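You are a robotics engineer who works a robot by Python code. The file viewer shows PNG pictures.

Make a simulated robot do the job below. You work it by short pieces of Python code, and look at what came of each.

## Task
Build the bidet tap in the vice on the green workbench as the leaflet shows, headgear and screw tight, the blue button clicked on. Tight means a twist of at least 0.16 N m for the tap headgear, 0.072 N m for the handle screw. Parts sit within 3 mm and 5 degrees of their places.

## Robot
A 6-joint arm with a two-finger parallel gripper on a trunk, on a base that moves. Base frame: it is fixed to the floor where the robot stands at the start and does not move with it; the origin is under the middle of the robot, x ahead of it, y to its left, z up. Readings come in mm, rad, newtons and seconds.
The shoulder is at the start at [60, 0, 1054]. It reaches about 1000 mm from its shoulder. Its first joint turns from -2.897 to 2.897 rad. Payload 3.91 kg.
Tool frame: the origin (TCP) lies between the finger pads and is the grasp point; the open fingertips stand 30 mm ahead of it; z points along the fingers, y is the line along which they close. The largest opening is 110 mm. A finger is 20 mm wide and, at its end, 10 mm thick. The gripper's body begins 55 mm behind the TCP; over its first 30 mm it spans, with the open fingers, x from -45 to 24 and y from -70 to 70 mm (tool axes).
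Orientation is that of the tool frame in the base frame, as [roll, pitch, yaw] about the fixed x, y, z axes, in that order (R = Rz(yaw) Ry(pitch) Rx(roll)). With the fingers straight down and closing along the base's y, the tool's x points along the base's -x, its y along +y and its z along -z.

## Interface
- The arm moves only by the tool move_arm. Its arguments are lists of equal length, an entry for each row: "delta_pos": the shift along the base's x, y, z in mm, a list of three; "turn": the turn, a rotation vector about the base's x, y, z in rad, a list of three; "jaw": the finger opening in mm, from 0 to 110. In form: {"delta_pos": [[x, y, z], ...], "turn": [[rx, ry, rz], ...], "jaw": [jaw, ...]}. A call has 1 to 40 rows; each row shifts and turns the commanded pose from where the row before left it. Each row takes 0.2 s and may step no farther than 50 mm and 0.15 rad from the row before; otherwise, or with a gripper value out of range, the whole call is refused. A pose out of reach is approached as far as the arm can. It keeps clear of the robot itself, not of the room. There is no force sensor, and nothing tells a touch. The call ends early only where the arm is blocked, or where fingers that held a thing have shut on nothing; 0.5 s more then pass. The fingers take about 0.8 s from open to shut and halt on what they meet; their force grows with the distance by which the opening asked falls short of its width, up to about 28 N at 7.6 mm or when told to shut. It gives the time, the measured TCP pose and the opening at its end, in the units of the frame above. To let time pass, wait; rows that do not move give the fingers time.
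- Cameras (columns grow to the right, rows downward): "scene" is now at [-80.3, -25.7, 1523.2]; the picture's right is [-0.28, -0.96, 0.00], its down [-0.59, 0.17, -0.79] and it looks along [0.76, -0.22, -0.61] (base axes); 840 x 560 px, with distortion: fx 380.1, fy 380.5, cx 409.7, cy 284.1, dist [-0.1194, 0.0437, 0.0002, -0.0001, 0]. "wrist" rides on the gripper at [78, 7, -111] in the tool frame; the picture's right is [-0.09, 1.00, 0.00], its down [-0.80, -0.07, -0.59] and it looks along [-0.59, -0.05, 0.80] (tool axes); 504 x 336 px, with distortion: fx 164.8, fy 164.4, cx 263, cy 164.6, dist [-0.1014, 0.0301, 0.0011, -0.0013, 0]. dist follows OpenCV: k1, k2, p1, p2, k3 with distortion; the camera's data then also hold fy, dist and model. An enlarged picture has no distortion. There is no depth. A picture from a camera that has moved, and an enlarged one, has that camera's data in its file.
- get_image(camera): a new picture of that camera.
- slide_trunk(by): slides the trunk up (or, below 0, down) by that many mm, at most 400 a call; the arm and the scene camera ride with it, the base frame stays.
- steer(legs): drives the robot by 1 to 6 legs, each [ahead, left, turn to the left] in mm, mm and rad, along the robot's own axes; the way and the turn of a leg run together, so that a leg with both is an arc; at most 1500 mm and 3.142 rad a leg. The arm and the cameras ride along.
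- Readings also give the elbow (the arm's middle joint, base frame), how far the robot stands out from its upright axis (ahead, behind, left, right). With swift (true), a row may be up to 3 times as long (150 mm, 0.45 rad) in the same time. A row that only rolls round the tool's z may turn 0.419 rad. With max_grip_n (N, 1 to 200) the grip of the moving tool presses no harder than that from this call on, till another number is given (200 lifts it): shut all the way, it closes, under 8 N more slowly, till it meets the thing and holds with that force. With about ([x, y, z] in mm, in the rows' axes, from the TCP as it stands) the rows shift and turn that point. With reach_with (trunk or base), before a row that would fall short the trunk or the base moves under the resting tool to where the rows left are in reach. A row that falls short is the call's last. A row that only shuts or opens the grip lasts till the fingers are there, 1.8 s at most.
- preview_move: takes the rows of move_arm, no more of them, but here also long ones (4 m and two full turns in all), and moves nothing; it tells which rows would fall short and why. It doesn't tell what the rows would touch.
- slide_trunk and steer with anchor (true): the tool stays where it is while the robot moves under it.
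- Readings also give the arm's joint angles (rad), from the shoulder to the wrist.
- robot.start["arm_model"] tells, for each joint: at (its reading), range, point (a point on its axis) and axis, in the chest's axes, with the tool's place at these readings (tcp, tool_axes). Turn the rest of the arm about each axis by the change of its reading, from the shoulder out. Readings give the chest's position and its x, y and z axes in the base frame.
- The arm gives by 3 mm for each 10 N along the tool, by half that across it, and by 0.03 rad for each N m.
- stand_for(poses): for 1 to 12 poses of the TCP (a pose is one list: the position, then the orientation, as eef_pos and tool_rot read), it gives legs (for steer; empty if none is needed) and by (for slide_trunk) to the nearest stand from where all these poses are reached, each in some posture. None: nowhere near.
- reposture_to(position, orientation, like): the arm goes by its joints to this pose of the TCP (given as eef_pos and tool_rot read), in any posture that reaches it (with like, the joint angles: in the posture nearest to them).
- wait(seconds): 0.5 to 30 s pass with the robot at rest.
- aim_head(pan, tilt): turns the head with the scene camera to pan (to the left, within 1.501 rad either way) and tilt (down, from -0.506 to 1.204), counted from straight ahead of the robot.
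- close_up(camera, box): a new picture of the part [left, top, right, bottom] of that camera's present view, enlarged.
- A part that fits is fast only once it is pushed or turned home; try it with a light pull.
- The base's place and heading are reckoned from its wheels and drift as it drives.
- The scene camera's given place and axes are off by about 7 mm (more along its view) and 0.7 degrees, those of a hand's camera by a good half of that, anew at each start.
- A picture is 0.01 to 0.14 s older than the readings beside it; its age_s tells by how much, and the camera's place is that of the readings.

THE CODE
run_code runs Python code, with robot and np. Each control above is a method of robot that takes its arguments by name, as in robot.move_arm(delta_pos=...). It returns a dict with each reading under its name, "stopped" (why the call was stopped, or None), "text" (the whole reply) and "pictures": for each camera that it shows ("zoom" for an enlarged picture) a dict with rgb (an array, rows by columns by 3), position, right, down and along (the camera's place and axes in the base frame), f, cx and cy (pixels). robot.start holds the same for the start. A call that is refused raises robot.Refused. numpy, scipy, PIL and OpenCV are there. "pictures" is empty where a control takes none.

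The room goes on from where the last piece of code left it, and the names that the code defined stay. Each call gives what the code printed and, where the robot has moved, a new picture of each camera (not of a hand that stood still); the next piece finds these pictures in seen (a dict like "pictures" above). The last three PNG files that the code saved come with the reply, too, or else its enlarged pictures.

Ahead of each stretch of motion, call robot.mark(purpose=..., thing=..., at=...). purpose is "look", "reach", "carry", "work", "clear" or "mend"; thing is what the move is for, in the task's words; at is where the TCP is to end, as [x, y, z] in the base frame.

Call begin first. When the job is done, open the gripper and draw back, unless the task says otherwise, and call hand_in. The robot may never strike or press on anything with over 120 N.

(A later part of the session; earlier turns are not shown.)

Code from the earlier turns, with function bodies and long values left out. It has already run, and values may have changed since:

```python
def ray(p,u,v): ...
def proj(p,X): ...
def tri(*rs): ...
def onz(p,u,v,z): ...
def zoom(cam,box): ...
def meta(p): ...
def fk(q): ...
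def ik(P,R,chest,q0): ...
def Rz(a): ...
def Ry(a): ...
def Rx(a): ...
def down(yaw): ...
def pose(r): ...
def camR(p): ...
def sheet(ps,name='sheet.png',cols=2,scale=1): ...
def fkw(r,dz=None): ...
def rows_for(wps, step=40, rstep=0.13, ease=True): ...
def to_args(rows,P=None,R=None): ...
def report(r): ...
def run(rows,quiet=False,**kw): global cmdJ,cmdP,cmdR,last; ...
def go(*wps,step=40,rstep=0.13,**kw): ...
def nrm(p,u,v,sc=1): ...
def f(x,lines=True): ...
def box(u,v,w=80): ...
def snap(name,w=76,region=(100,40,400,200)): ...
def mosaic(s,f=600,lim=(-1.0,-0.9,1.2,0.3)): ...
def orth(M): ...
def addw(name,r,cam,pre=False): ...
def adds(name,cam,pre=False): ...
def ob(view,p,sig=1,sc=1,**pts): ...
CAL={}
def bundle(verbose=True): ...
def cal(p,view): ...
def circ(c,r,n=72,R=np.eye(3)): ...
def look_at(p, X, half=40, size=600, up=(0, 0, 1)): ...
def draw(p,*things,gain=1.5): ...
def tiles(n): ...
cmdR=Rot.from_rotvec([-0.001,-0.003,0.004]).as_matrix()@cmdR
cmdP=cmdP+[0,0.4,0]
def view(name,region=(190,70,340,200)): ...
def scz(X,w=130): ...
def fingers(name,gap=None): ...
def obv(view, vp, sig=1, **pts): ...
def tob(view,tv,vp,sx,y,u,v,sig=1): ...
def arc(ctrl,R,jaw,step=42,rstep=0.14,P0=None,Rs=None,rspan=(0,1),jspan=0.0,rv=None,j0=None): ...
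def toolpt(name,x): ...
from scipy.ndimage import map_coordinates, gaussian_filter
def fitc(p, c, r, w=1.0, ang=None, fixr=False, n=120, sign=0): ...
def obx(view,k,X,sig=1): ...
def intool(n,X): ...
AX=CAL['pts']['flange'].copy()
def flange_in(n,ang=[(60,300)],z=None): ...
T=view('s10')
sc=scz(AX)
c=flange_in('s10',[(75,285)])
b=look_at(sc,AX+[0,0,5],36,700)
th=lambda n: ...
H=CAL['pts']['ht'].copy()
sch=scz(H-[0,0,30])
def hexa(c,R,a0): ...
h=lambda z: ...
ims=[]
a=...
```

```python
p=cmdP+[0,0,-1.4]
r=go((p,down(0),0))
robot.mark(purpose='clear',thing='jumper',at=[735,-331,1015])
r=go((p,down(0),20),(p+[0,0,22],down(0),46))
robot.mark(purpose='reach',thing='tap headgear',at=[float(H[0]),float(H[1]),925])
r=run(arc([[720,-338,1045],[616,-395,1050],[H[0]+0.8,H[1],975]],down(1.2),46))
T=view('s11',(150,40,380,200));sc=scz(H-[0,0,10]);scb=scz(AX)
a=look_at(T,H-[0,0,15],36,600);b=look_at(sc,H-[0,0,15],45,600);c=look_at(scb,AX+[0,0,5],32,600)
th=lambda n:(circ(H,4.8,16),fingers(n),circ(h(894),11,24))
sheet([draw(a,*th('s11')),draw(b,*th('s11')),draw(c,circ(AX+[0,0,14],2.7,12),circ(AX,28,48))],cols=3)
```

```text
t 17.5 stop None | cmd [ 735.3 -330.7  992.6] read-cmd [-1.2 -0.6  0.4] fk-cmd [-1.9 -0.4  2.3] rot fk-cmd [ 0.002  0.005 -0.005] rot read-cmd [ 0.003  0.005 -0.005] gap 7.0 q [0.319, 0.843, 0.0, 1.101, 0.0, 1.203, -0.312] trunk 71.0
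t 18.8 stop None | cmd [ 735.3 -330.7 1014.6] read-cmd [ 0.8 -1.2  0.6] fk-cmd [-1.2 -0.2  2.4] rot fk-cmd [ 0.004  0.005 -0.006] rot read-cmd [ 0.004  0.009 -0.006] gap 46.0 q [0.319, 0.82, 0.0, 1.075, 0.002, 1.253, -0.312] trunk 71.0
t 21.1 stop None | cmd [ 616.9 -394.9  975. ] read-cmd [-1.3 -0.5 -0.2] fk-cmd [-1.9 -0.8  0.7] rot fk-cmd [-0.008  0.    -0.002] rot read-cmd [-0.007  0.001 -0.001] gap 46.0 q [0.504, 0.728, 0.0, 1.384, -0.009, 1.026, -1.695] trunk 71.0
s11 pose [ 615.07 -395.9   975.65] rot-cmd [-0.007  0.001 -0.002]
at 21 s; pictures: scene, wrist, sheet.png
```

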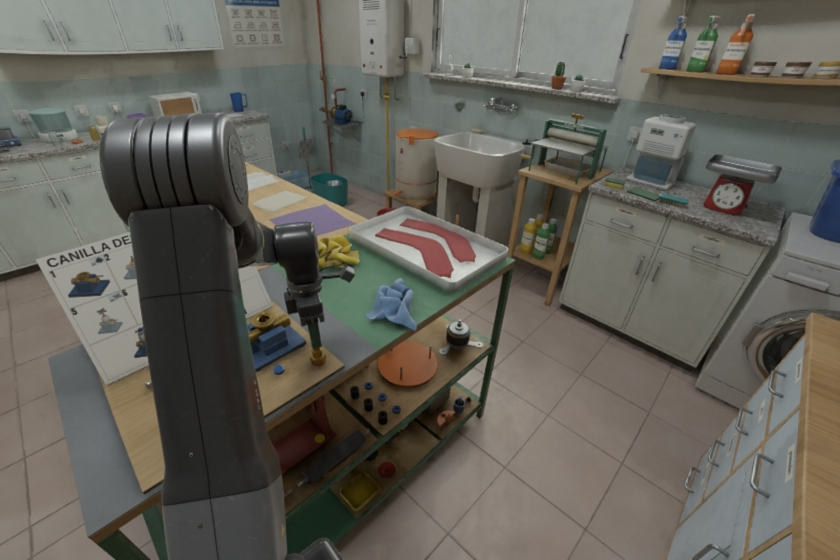

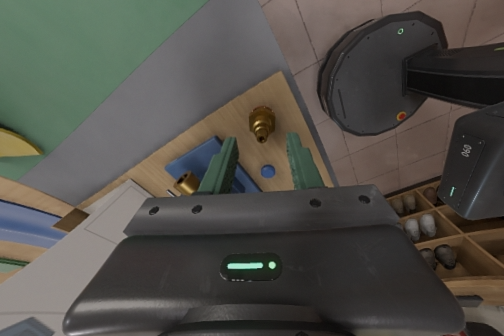

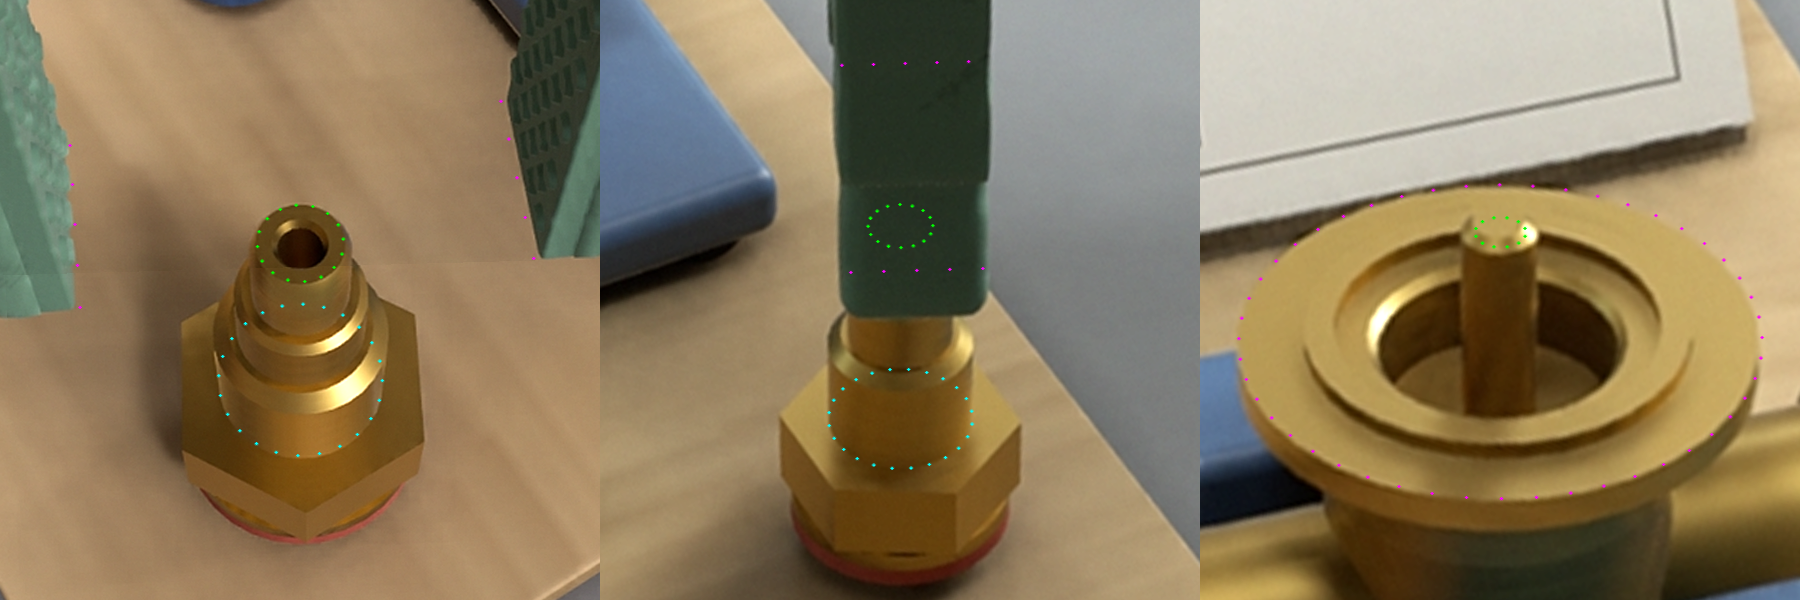

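```python
c,r_,e,E=fitc(a,H,4.8,0.6);print(c,r_,e);obx('s11','ht',c,0.7)
for k in ('blue',):
    a=look_at(T,CAL['pts'][k],16,400);c,r_,e,E=fitc(a,CAL['pts'][k],9,1.5);print(c,r_,e)
    if e<0.09: obx('s11',k,c,0.7)
p=np.array([H[0]+1.6,H[1]+0.6,925.0])
r=go((p+[0,0,15],down(1.2),36,20),(p,down(1.2),36,8),(p,down(1.2),0),max_grip_n=24)
T=view('s12');sc=scz(H-[0,0,20])
a=look_at(T,H-[0,0,25],36,600);b=look_at(sc,H-[0,0,25],45,600)
sheet([draw(a,*th('s12')),draw(b,*th('s12'))]);print(intool('s12',H))
```

```text
[ 615.959 -394.992  933.438] 5.001152445621143 0.028370886830664688
[ 648.087 -310.17   880.063] 9.074573701565614 0.05035100603546816
t 23.1 stop None | cmd [ 617.7 -394.3  925. ] read-cmd [ 0.1 -0.5  0.2] fk-cmd [-1.8  0.4  1. ] rot fk-cmd [-0.005  0.003 -0.004] rot read-cmd [-0.003  0.003 -0.002] gap 21.6 q [0.501, 0.806, 0.0, 1.414, -0.007, 0.922, -1.691] trunk 71.0
s12 pose [ 616.64 -394.18  925.55] rot-cmd [-0.004  0.003 -0.003]
[ 0.915  0.293 -7.883]
at 23 s; pictures: scene, wrist, sheet.png
```

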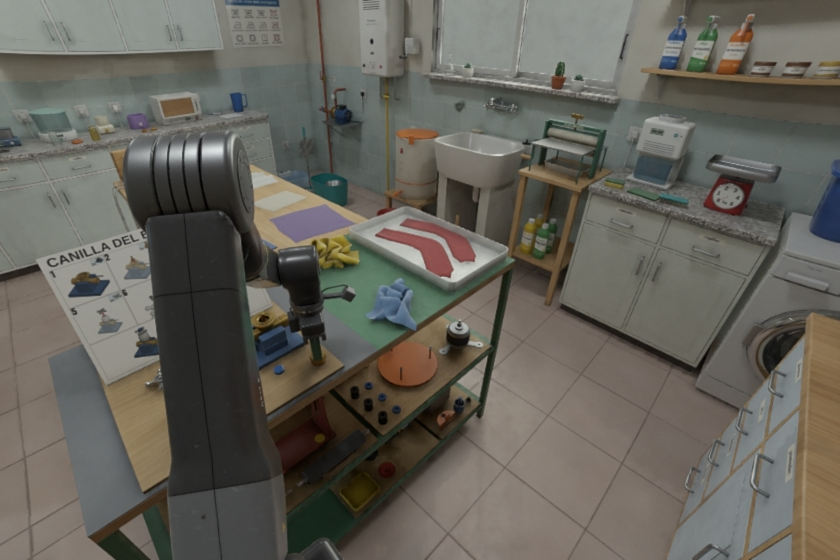

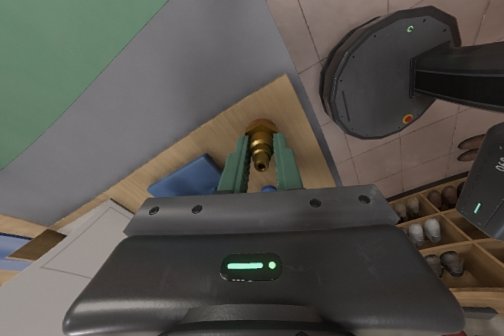

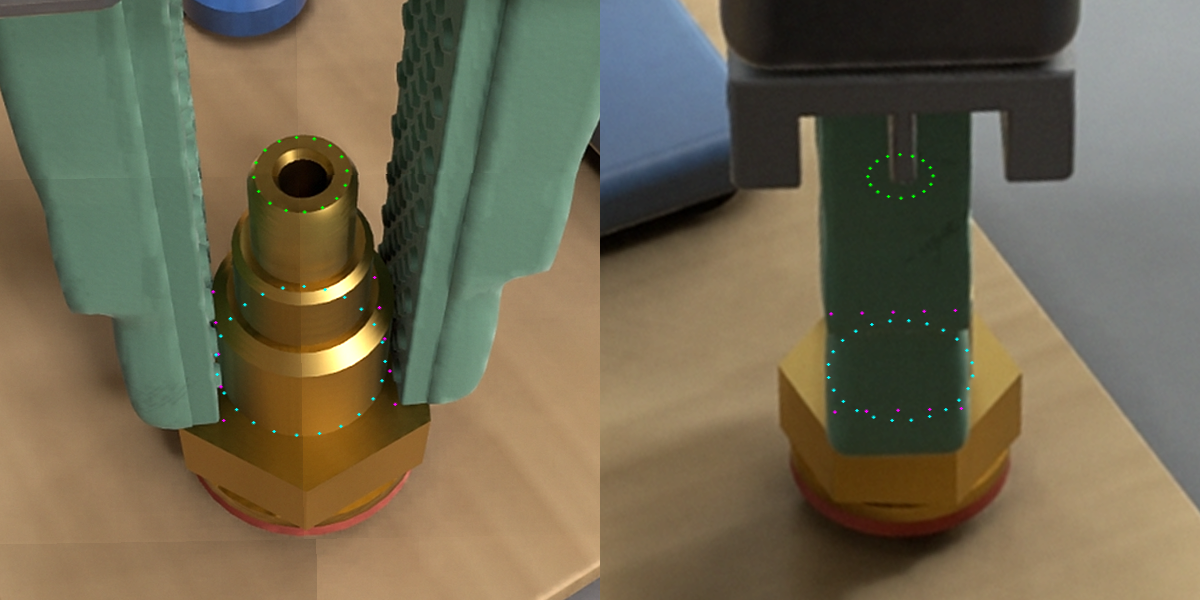

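```python
c,r_,e,E=fitc(a,H,5,0.6);print(intool('s12',c),r_,e)
robot.mark(purpose='carry',thing='tap headgear',at=[734,-331,1015])
rows=arc([[617,-394,1050],[670,-365,1075],[AX[0]+0.6,AX[1]+0.6,1040]],down(2.6),0,rspan=(0.08,0.95))
print(robot.preview_move(**to_args(rows))['text'])
r=run(rows)
T=view('s13',(150,40,380,200));sc=scz(AX+[0,0,20])
def camang(n,half):
    d=cal({},n)['position']-AX;t=np.degrees(np.arctan2(d[1],d[0]));return [(t-half,t+half)]
c=flange_in('s13',camang('s13',100))
a=look_at(T,AX+[0,0,25],45,750);b=look_at(sc,AX+[0,0,25],45,750)
th=lambda n:(circ(AX,28,48),fingers(n),toolpt(n,np.r_[circ([0.8,0,-7.9],5,16),circ([0.8,0,50.9],17,36),circ([0.8,0,56.9],12,36)]))
sheet([draw(a,*th('s13')),draw(b,*th('s13'))])
```

```text
[ 0.82   0.033 -7.883] 4.981999387862258 0.03516367942439969
every row is in reach
t 26.1 stop None | cmd [ 734.5 -330.2 1040. ] read-cmd [0.1 0.3 0.3] fk-cmd [-2.6  0.8  1.6] rot fk-cmd [ 0.001 -0.007 -0.006] rot read-cmd [-0.002 -0.006 -0.004] gap 21.6 q [0.318, 0.784, 0.0, 1.066, 0.003, 1.285, -2.911] trunk 71.0
s13 pose [ 733.16 -329.6  1041.23] rot-cmd [ 0.    -0.007 -0.005]
flange seen-AX [0.07 0.33 0.  ] 27.9 0.04
at 26 s; pictures: scene, wrist, sheet.png
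```

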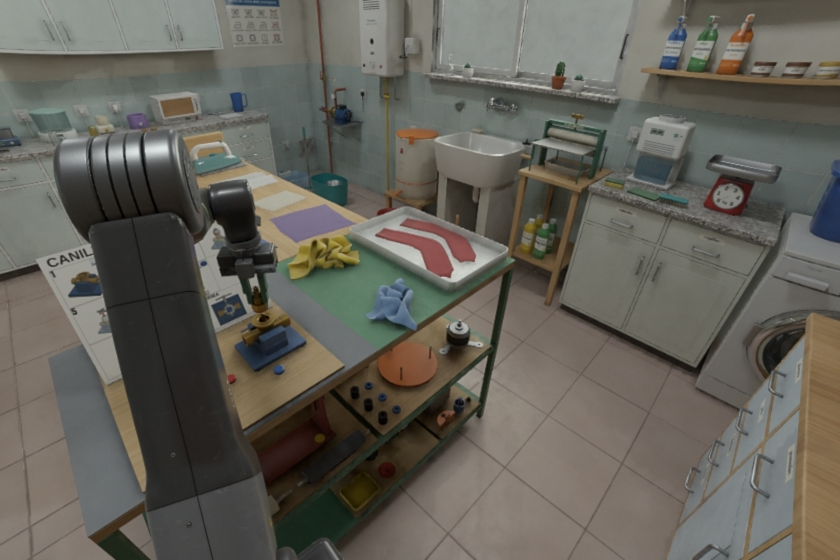

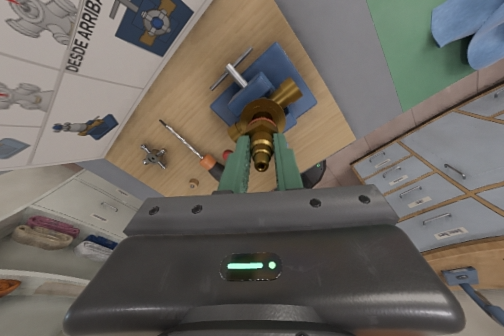

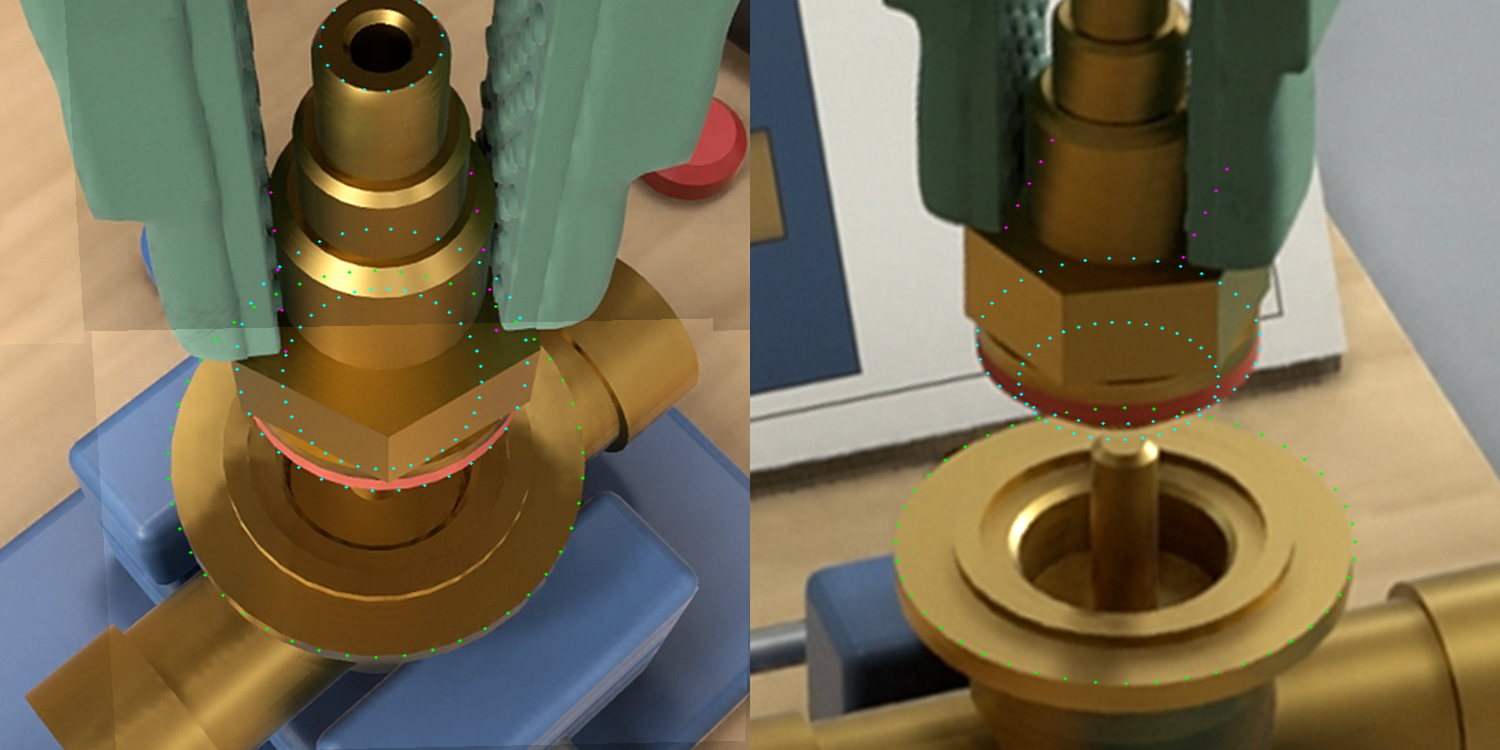

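```python
obx('s13','flange',c,0.7);obx('s9','flange',flange_in('s9'),0.7);obx('s10','flange',flange_in('s10',[(75,285)]),0.7)
for n in ('s9','s10'):
    pass
a=look_at(tiles('s13'),CAL['pts']['red'],16,400)
bundle()
AX=CAL['pts']['flange'].copy()
e=toolpt('s13',[0.8,0,56])-AX;print('err',e)
r=go((cmdP+[-e[0],-e[1],-8],down(2.6),0),(cmdP+[-e[0],-e[1],-22],down(2.6),0,5))
T=view('s14');sc=scz(AX+[0,0,20]);c=flange_in('s14',camang('s14',90));print(toolpt('s14',[0.8,0,56])-c)
a=look_at(T,AX+[0,0,25],45,750);b=look_at(sc,AX+[0,0,25],45,750)
sheet([draw(a,*th('s14')),draw(b,*th('s14'))])
```

```text
flange seen-AX [-0.64 -0.13  0.  ] 27.78 0.044
flange seen-AX [-0.78  0.19  0.  ] 27.77 0.032
cost 54.64587635965697 n 332
x [-0.844  1.464  3.247  0.003 -0.002  0.003 -3.973 15.963  2.437 -0.
  0.012 -0.011  1.681 -0.47   0.001 -0.02  -0.21 ]
sd [0.263 0.203 0.74  0.001 0.002 0.001 1.857 2.454 1.278 0.003 0.002 0.002
 0.791 1.023 0.001 0.081 0.702]
blue [ 648.1 -310.9  880.3] [0.3 0.2 0.8]
cl [543.3   2.5 868.7] [0.6 0.6 0.9]
cover [595.3 -92.4 913.3] [0.5 0.3 1. ]
cr [ 570.7 -435.5  868.6] [0.4 0.5 0.9]
flange [ 733.7 -330.7  960. ] [0.3 0.2 0.9]
handle [783.4 -89.2 888.2] [0.8 0.5 1.1]
ht [ 616.2 -395.1  933.1] [0.3 0.3 0.8]
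j2 [ 585.2 -226.4  901.3] [0.4 0.2 0.9]
j2d [ 585.2 -226.4  875.2] [0.4 0.2 1. ]
jt [ 598.9 -287.2  901.3] [0.4 0.3 0.9]
red [ 691.5 -213.6  880.3] [0.4 0.3 0.8]
screw [683.8 -94.  887.4] [0.4 0.3 0.8]
  big s0 blue [-1.308  2.293]
  big s0 jt [-0.66   2.132]
  big c1 red [-2.502 -0.279]
err [ 0.244  0.474 25.278]
t 27.3 stop None | cmd [ 734.3 -330.6 1018. ] read-cmd [-1.5  0.  -0.6] fk-cmd [-2.8  0.8  0.3] rot fk-cmd [ 0.001 -0.006 -0.005] rot read-cmd [-0.001 -0.005 -0.006] gap 21.6 q [0.319, 0.808, 0.0, 1.093, 0.003, 1.236, -2.913] trunk 71.0
s14 pose [ 732.26 -330.03 1017.99] rot-cmd [ 0.001 -0.005 -0.005]
flange seen-AX [-0.22  0.4   0.  ] 27.77 0.028
[-0.207 -0.13   1.992]
at 27 s; pictures: scene, wrist, sheet.png
```

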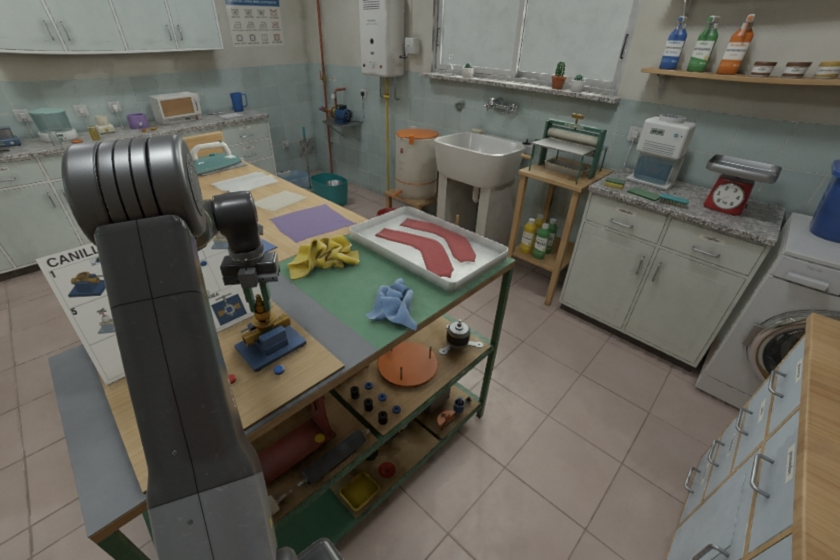

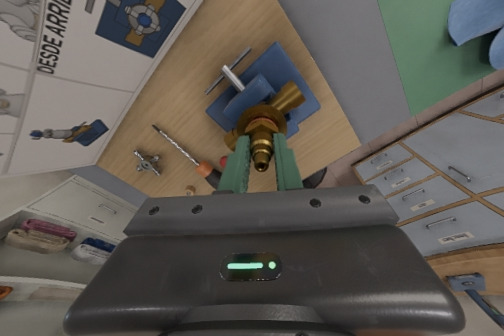

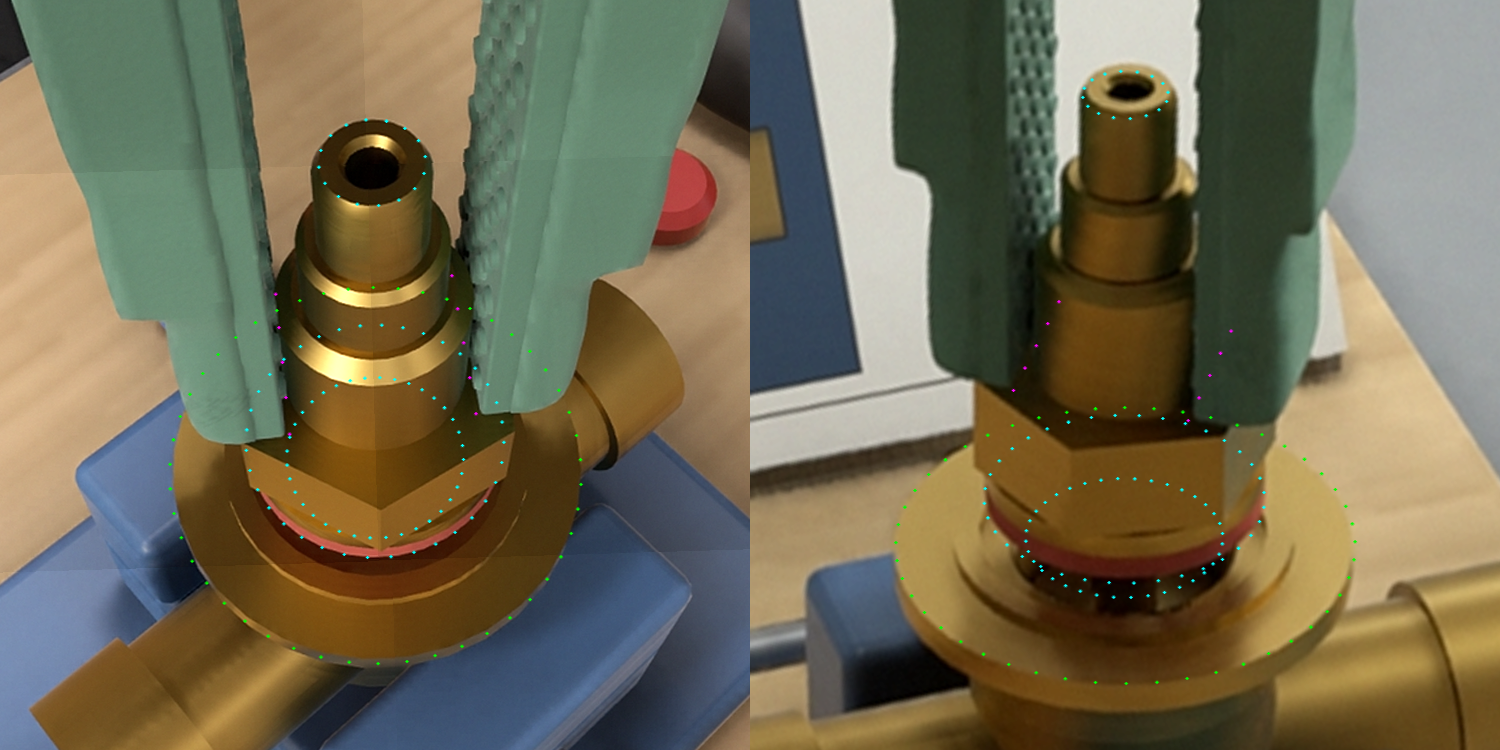

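```python
def axz(p,X,ax=None):
    # height at which the ray through X passes the tap axis, and the side miss
    ax=AX if ax is None else ax
    o=p['position'];d=np.array(X)-o;t=((ax[:2]-o[:2])@d[:2])/(d[:2]@d[:2]);Y=o+t*d
    return round(Y[2],2),round(float(np.cross(np.r_[d[:2],0]/np.linalg.norm(d[:2]),np.r_[(Y-ax)[:2],0])[2]),2)
def hgstate(n,z0):
    T=view(n,(190,70,340,200));sc=scz(AX+[0,0,25])
    a=look_at(T,AX,32,600);c,r_,e,E=fitc(a,AX,27.8,1.2,camang(n,85));c,r_,e,E=fitc(a,c,27.8,0.4,camang(n,85),fixr=True)
    X=toolpt(n,[0.8,0,-7.9]);a=look_at(T,X,12,400);c2,r_,e,E=fitc(a,X,5,0.8)
    print(' flange in tool',intool(n,c).round(2),' top in tool',intool(n,c2).round(2),round(r_,2))
    a=look_at(T,AX+[0,0,25],45,700);b=look_at(sc,AX+[0,0,25],45,700)
    t=(circ(AX,28,48),circ([AX[0],AX[1],z0],5,16))
    return [draw(a,*t),draw(b,*t)]
robot.mark(purpose='work',thing='tap headgear',at=[734,-331,1011])
r=go((cmdP+[0.2,0.1,-5],down(2.6),0,2.5))
sheet(hgstate('s15',1022))
```

```text
t 28.1 stop None | cmd [ 734.5 -330.5 1013. ] read-cmd [-0.7  0.4  2.6] fk-cmd [-2.5  0.5  3.6] rot fk-cmd [ 0.002 -0.004 -0.005] rot read-cmd [ 0.003 -0.003 -0.004] gap 21.6 q [0.319, 0.812, 0.0, 1.091, 0.003, 1.236, -2.913] trunk 71.0
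s15 pose [ 732.78 -330.05 1016.34] rot-cmd [ 0.002 -0.004 -0.005]
 flange in tool [ 0.91  0.13 56.34]  top in tool [ 0.72 -0.19 -7.9 ] 4.98
at 28 s; pictures: scene, wrist, sheet.png
```

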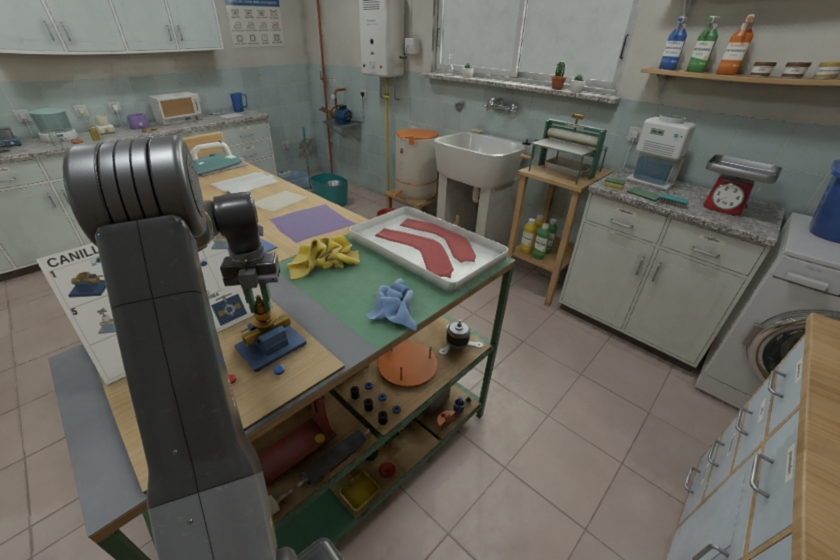

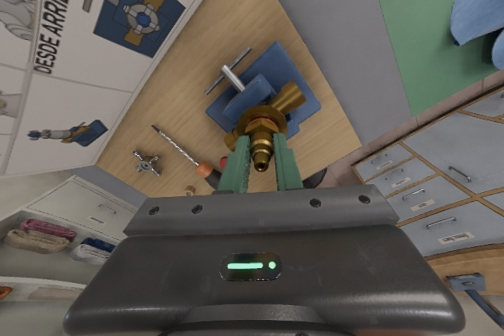

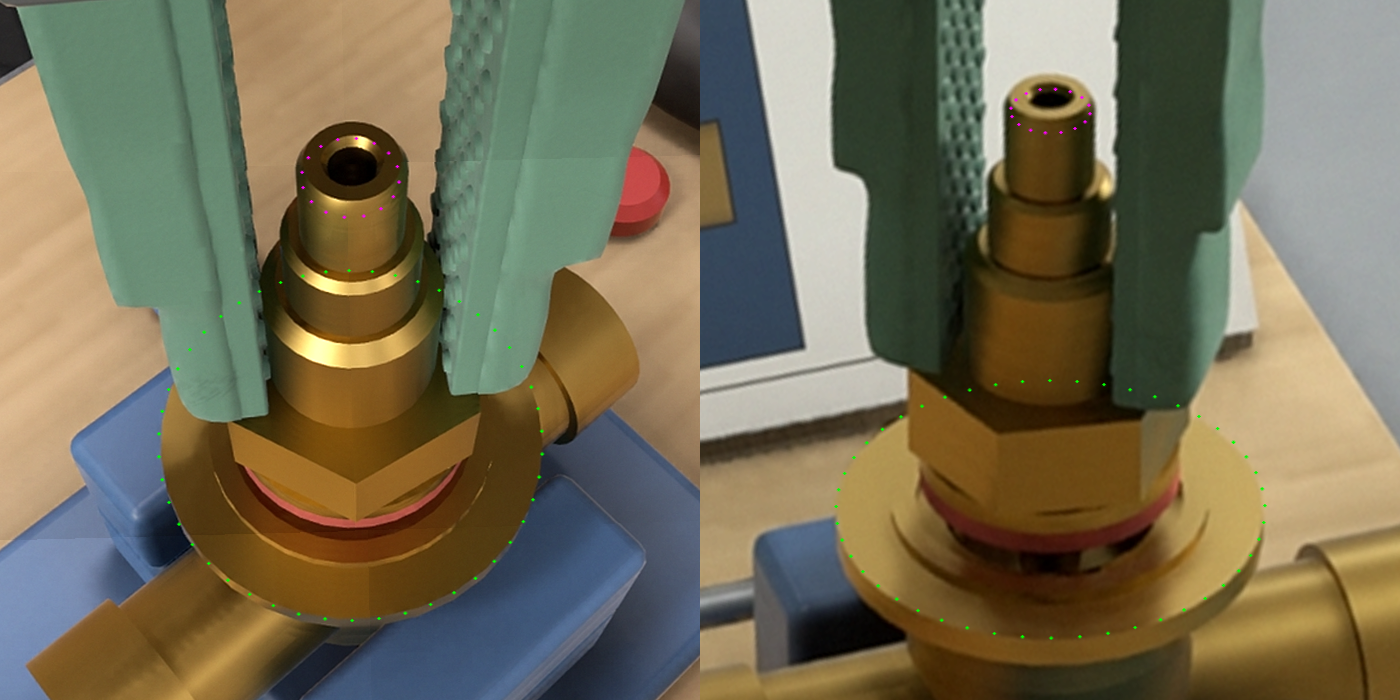

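```python
def turn_rows(y0,y1,C,z0,z1,jaw,ecc=(0,0),st=0.3):
    n=int(np.ceil(abs(y1-y0)/st));out=[]
    for k in range(1,n+1):
        y=y0+(y1-y0)*k/n;R=down(y);e=R@[ecc[0],ecc[1],0]
        out.append((np.array([C[0]-e[0],C[1]-e[1],z0+(z1-z0)*k/n]),R,jaw))
    return out
def runt(rows,**kw):
    try: return run(rows,**kw)
    except robot.Refused as ex:
        print('refused:',str(ex)[:200]); return run(rows,swift=True,**kw)
CC=(cmdP+cmdR@[0.8,0,0])[:2];print(CC)
r=runt(turn_rows(2.6,-0.3,CC,1013,1012,0,(0.8,0)))
sheet(hgstate('s16',1022))
```

```text
[ 735.181 -330.951]
t 30.5 stop None | cmd [ 735.9 -331.2 1012. ] read-cmd [0.1 0.2 3.1] fk-cmd [-2.3  0.   4. ] rot fk-cmd [-0.001  0.006  0.002] rot read-cmd [-0.003  0.005  0.003] gap 21.6 q [0.318, 0.82, 0.0, 1.079, -0.003, 1.248, -0.017] trunk 71.0
s16 pose [ 734.55 -331.3  1015.72] rot-cmd [-0.001  0.006  0.002]
 flange in tool [ 0.73  0.14 55.72]  top in tool [ 0.87 -0.16 -7.9 ] 4.99
at 30 s; pictures: scene, wrist, sheet.png
```

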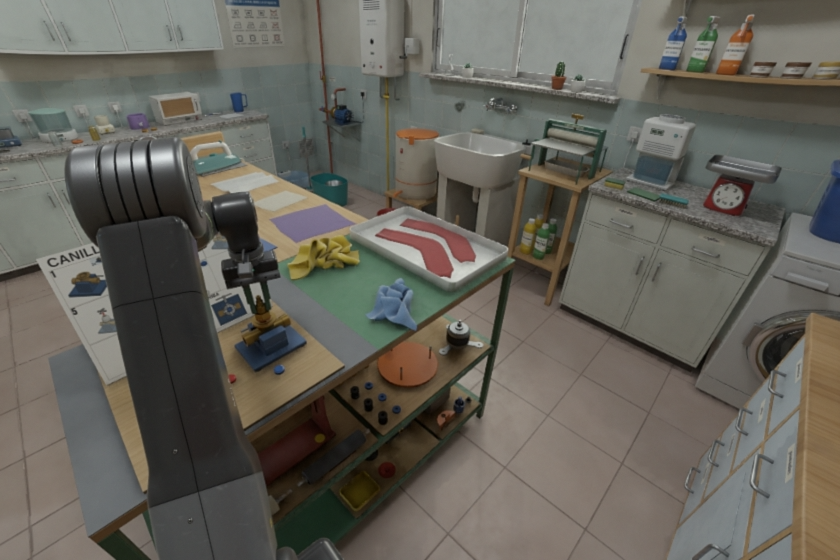

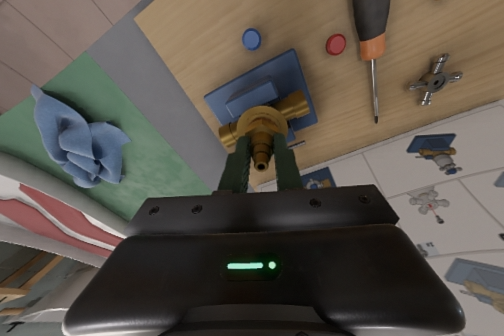

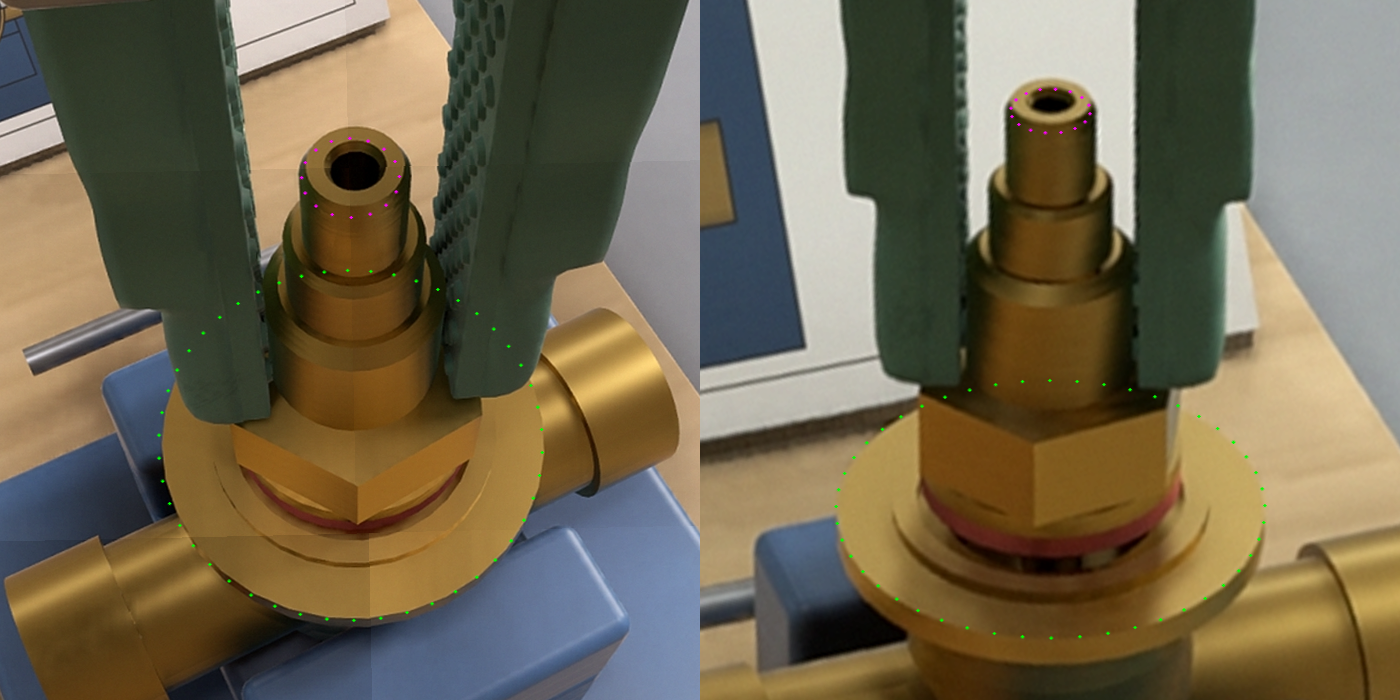

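```python
r=runt(turn_rows(-0.3,-3.2,CC,1012,1013,0,(0.8,0),st=0.37))
ims=hgstate('s17',1022)
def rewind(z,op=34,y0=-3.2,y1=2.6):
    p=cmdP.copy()
    rows=[(p,down(y0),op)]+turn_rows(y0,y1,CC,z+0.5,z,op,st=0.39)
    rows.append((rows[-1][0],down(y1),0))
    return runt(rows)
r=rewind(1014.3)
r=runt(turn_rows(2.6,-3.2,CC,1014,1012.2,0,st=0.37))
ims+=hgstate('s18',1020)
sheet(ims)
```

```text
t 32.4 stop None | cmd [ 734.4 -330.9 1013. ] read-cmd [-1.  -0.8  0.3] fk-cmd [-2.4  0.   2.2] rot fk-cmd [ 0.003 -0.007 -0.004] rot read-cmd [ 0.004 -0.005 -0.002] gap 21.6 q [0.321, 0.813, 0.0, 1.093, 0.005, 1.23, 2.883] trunk 71.0
s17 pose [ 732.75 -330.9  1014.57] rot-cmd [ 0.003 -0.006 -0.003]
 flange in tool [ 0.81  0.11 54.57]  top in tool [ 0.84 -0.19 -7.9 ] 4.98
t 37.5 stop None | cmd [ 735.2 -331.  1014.3] read-cmd [-1.3 -0.9  1.9] fk-cmd [-2.6  0.2  1.5] rot fk-cmd [-0.003 -0.001 -0.002] rot read-cmd [-0.004 -0.001 -0.001] gap 21.2 q [0.318, 0.815, 0.0, 1.089, -0.003, 1.236, -2.913] trunk 71.0
t 41.2 stop None | cmd [ 735.2 -331.  1012.2] read-cmd [-0.1 -0.1  0.1] fk-cmd [-2.  -0.1  2.1] rot fk-cmd [-0.003 -0.009 -0.009] rot read-cmd [-0.004 -0.004 -0.008] gap 21.2 q [0.319, 0.815, 0.0, 1.093, 0.0, 1.225, 2.892] trunk 71.0
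s18 pose [ 734.11 -331.05 1013.92] rot-cmd [-0.003 -0.007 -0.008]
 flange in tool [-0.15 -0.06 53.92]  top in tool [ 0.63  0.03 -7.9 ] 4.94
at 41 s; pictures: scene, wrist, sheet.png
```

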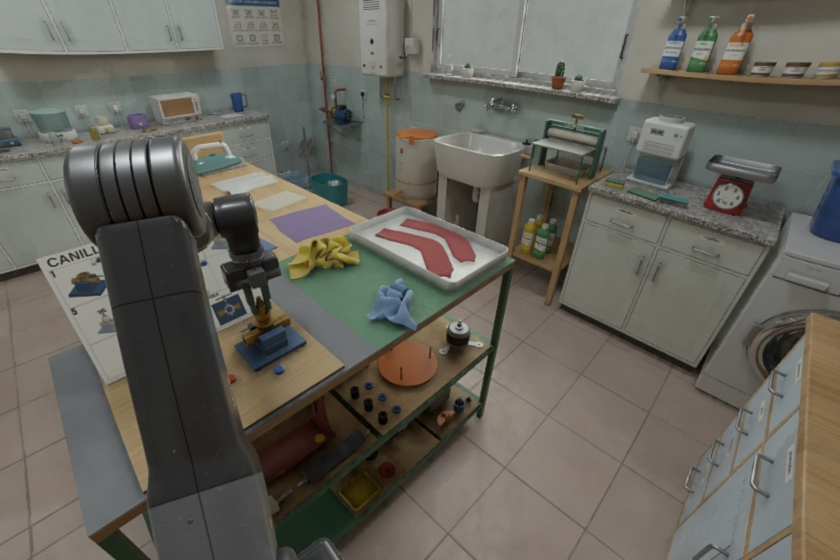

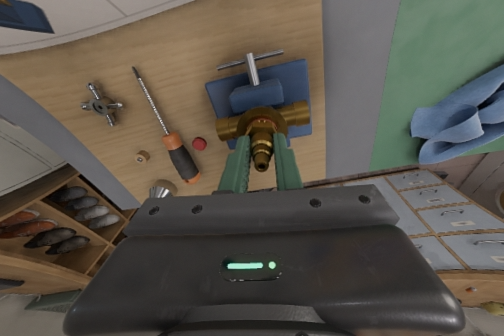

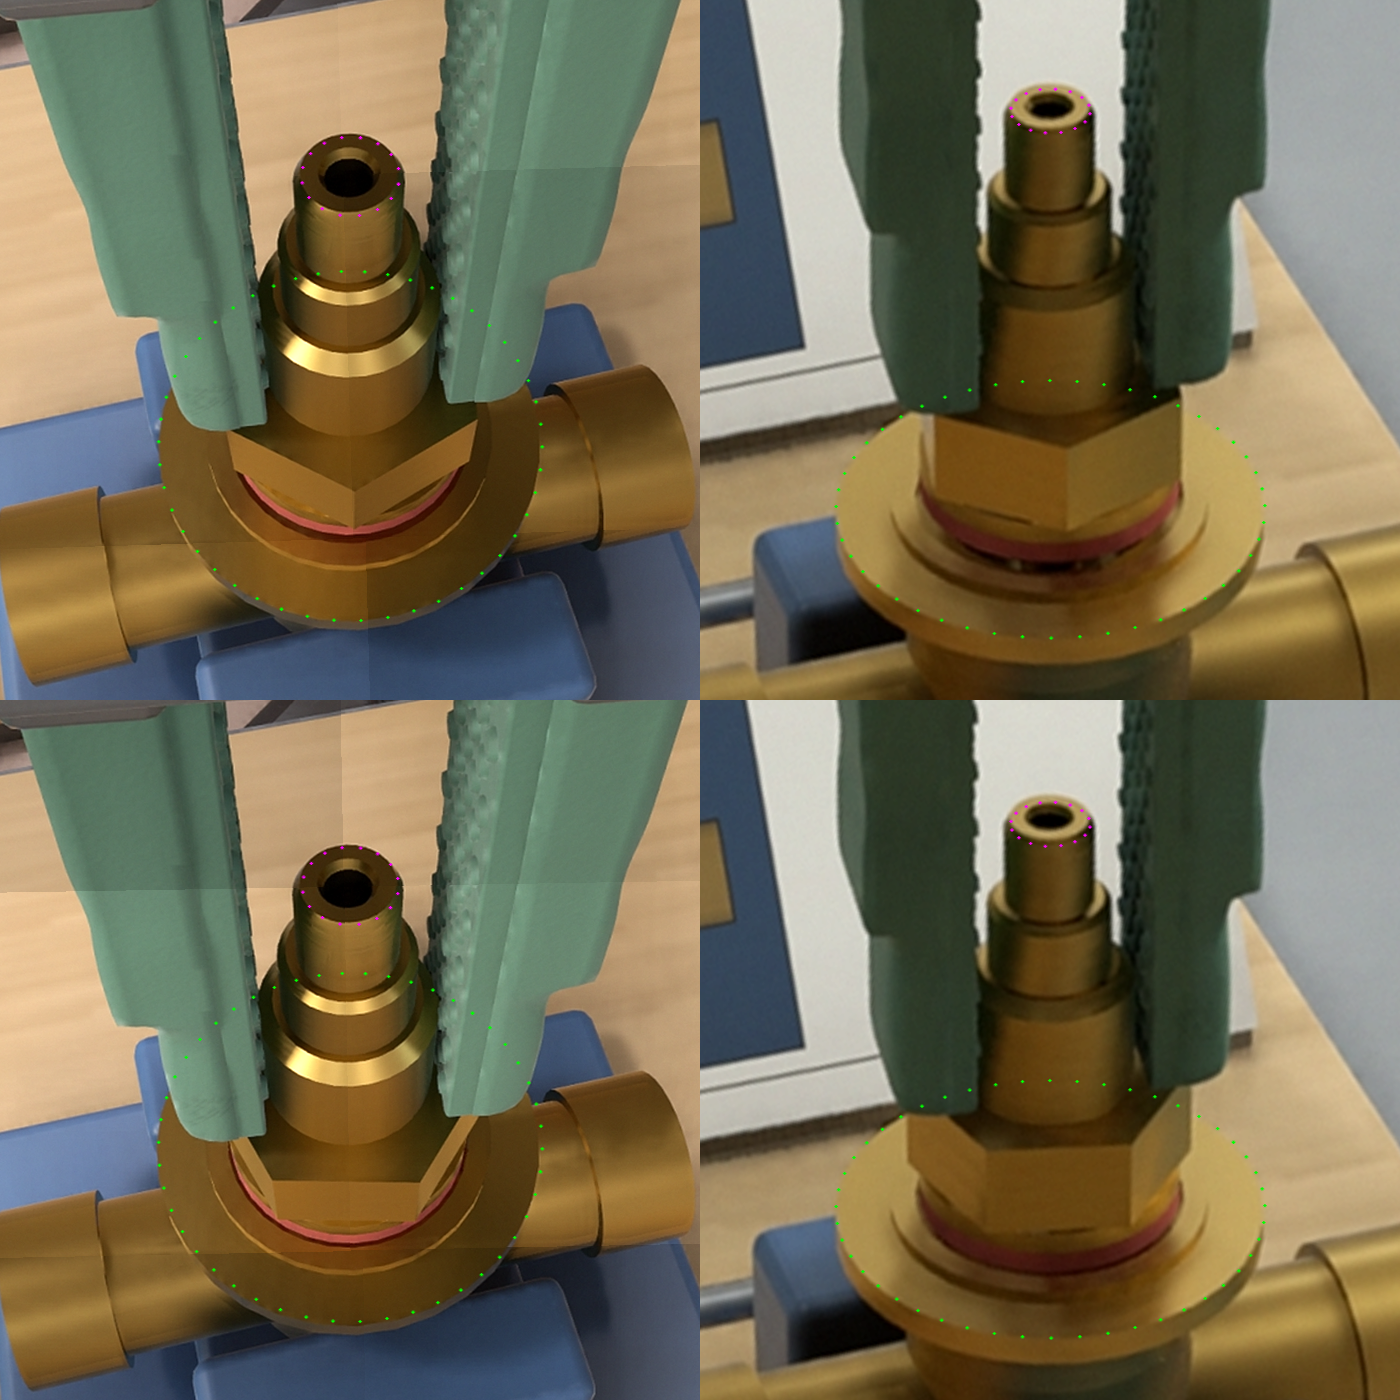

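```python
r=rewind(1012.0)
r=runt(turn_rows(2.6,-3.2,CC,1012,1010.4,0,st=0.37))
sheet(hgstate('s19',1019.5))
```

```text
t 45.9 stop None | cmd [ 735.2 -331.  1012. ] read-cmd [-0.1 -0.1  0.3] fk-cmd [-2.7  0.2  2.3] rot fk-cmd [-0.001 -0.005 -0.008] rot read-cmd [-0.001 -0.006 -0.006] gap 21.4 q [0.319, 0.815, 0.0, 1.093, 0.0, 1.229, -2.909] trunk 71.0
t 49.6 stop None | cmd [ 735.2 -331.  1010.4] read-cmd [-0.7 -0.4  1.4] fk-cmd [-2.   0.3  2.6] rot fk-cmd [-0.    -0.007 -0.008] rot read-cmd [ 0.001 -0.005 -0.008] gap 21.1 q [0.319, 0.817, 0.0, 1.093, 0.002, 1.225, 2.89] trunk 71.0
s19 pose [ 734.   -330.93 1012.37] rot-cmd [ 0.    -0.006 -0.008]
 flange in tool [-0.16  0.03 52.36]  top in tool [ 0.55 -0.05 -7.9 ] 4.94
at 50 s; pictures: scene, wrist, sheet.png
```

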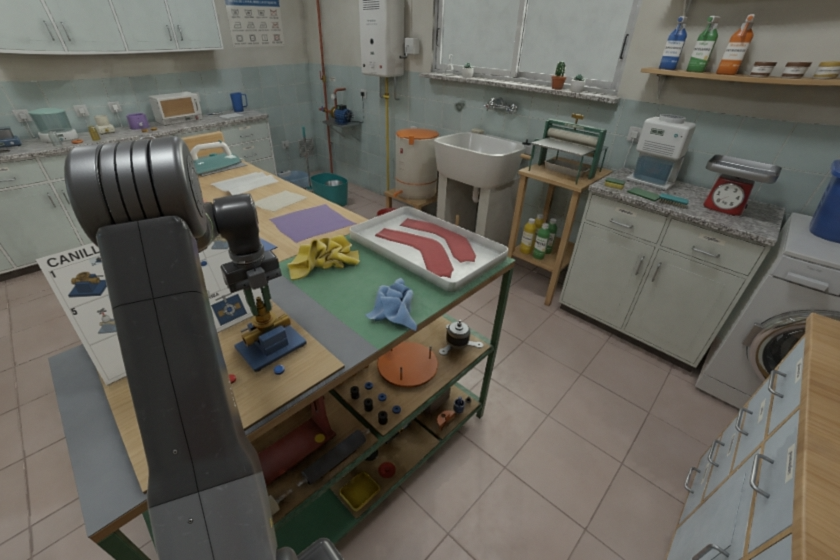

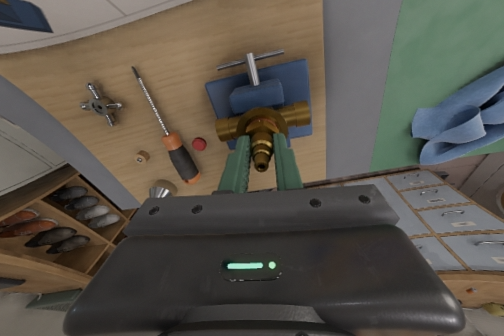

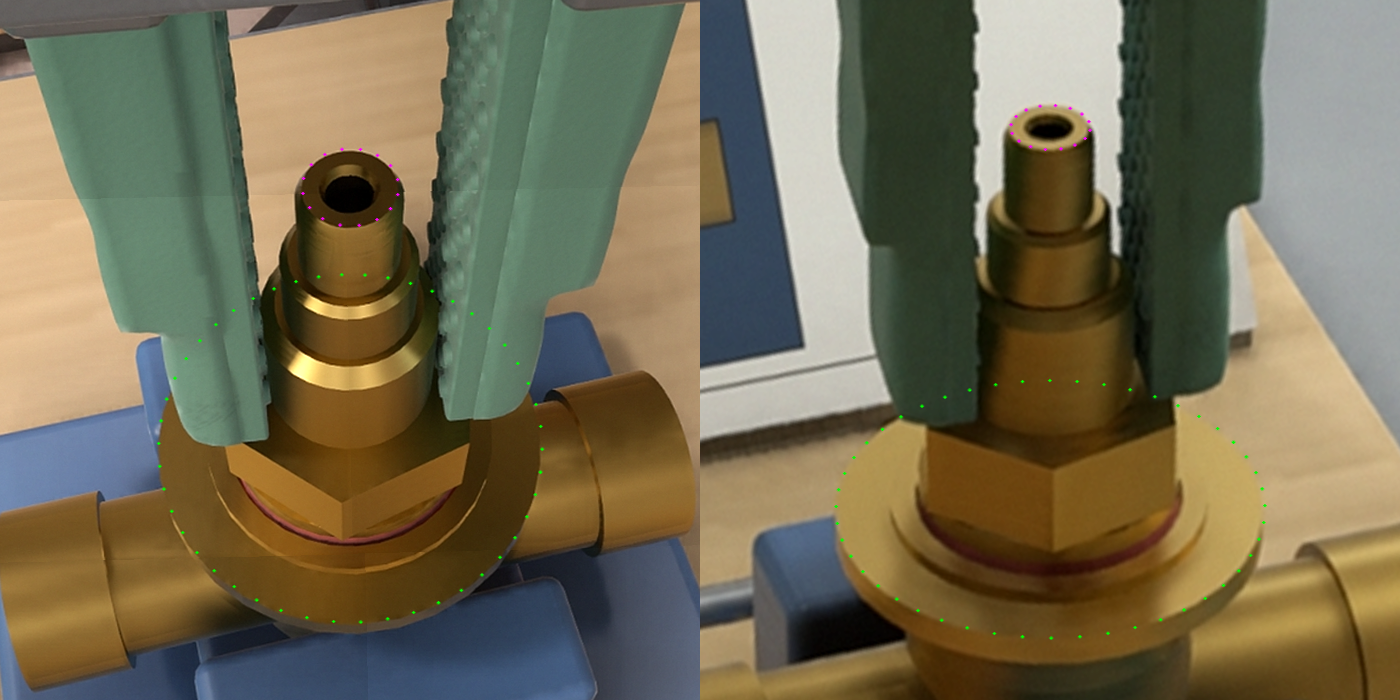

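```python
def hexang(n,ztop):
    a=look_at(tiles(n),[AX[0],AX[1],ztop-5],26,520);im=gaussian_filter(a['rgb'].astype(float).sum(2),1.5);G=np.hypot(*np.gradient(im))
    d=a['position']-AX;d=d[:2]/np.linalg.norm(d[:2]);best=(0,)
    c0=flange_c(n)
    for dz in np.arange(-1.2,1.3,0.3):
        for an in np.arange(0,60,0.5):
            c=np.array([c0[0],c0[1],ztop+dz]);v=circ(c,18.48,6,Rz(np.radians(an)))
            P=np.concatenate([v[i]+np.outer(np.linspace(0,1,12,endpoint=False),v[(i+1)%6]-v[i]) for i in range(6)]+[v[i]-np.outer(np.linspace(1,9,8),[0,0,1]) for i in range(6)])
            P=P[(P[:,:2]-c[:2])@d>7];u=proj(a,P);s=np.sqrt(map_coordinates(G,[u[:,1],u[:,0]],order=1)).mean()
            if s>best[0]: best=(s,an,dz)
    return best[1],round(best[2],2)
def flange_c(n):
    a=look_at(tiles(n),AX,32,600);c,r_,e,E=fitc(a,AX,27.8,1.2,camang(n,85));c,r_,e,E=fitc(a,c,27.8,0.4,camang(n,85),fixr=True);return c
print(hexang('s17',983.2),hexang('s18',981.6),hexang('s19',980))
r=rewind(1010.4)
y=2.6;prev=hexang('s19',980)[0]
for k in range(5):
    r=runt(turn_rows(y,y-0.8,CC,cmdP[2],cmdP[2]-0.2,0,st=0.2));y-=0.8
    ims=hgstate('s2%d'%k,1019);hx=hexang('s2%d'%k,979.6)
    slip=(hx[0]-(prev-np.degrees(0.8))+30)%60-30;prev=hx[0]
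    print('hex',hx,'slip',slip,'q7+q1+yaw',r['joint angles'][6]+r['joint angles'][0]+y)
    if abs(slip)>4 or r['stopped']: break
sheet(ims)
```

```text
(np.float64(51.5), np.float64(0.0)) (np.float64(19.5), np.float64(0.0)) (np.float64(46.5), np.float64(0.0))
t 54.5 stop None | cmd [ 735.2 -331.  1010.4] read-cmd [-0.5 -0.4  1.7] fk-cmd [-2.   0.   2.3] rot fk-cmd [-0.003 -0.002 -0.007] rot read-cmd [-0.004  0.001 -0.006] gap 21.5 q [0.318, 0.819, 0.0, 1.091, -0.003, 1.229, -2.908] trunk 71.0
t 55.9 stop None | cmd [ 735.2 -331.  1010.2] read-cmd [-0.6 -0.5  1.7] fk-cmd [-1.9  0.4  2.8] rot fk-cmd [-0.007  0.    -0.011] rot read-cmd [-0.006  0.002 -0.009] gap 21.4 q [0.316, 0.819, 0.0, 1.091, -0.007, 1.23, -2.101] trunk 71.0
s20 pose [ 734.07 -330.99 1012.45] rot-cmd [-0.006  0.001 -0.011]
 flange in tool [-0.33 -0.05 52.45]  top in tool [ 0.7   0.09 -7.9 ] 4.92
hex (np.float64(0.5), np.float64(0.0)) slip -0.16337638953413602 q7+q1+yaw 0.015000000000000124
t 57.1 stop None | cmd [ 735.2 -331.  1010. ] read-cmd [-0.8 -1.4  0.5] fk-cmd [-2.7 -0.6  3. ] rot fk-cmd [-0.006  0.002 -0.007] rot read-cmd [-0.005  0.002 -0.005] gap 21.4 q [0.318, 0.819, 0.0, 1.091, -0.007, 1.232, -1.307] trunk 71.0
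s21 pose [ 733.3  -331.86 1012.2 ] rot-cmd [-0.005  0.003 -0.006]
 flange in tool [-1.13 -0.04 52.19]  top in tool [ 0.09 -0.   -7.9 ] 5.07
hex (np.float64(32.0), np.float64(0.0)) slip 17.336623610465864 q7+q1+yaw 0.01100000000000012
at 57 s; pictures: scene, wrist, sheet.png
```

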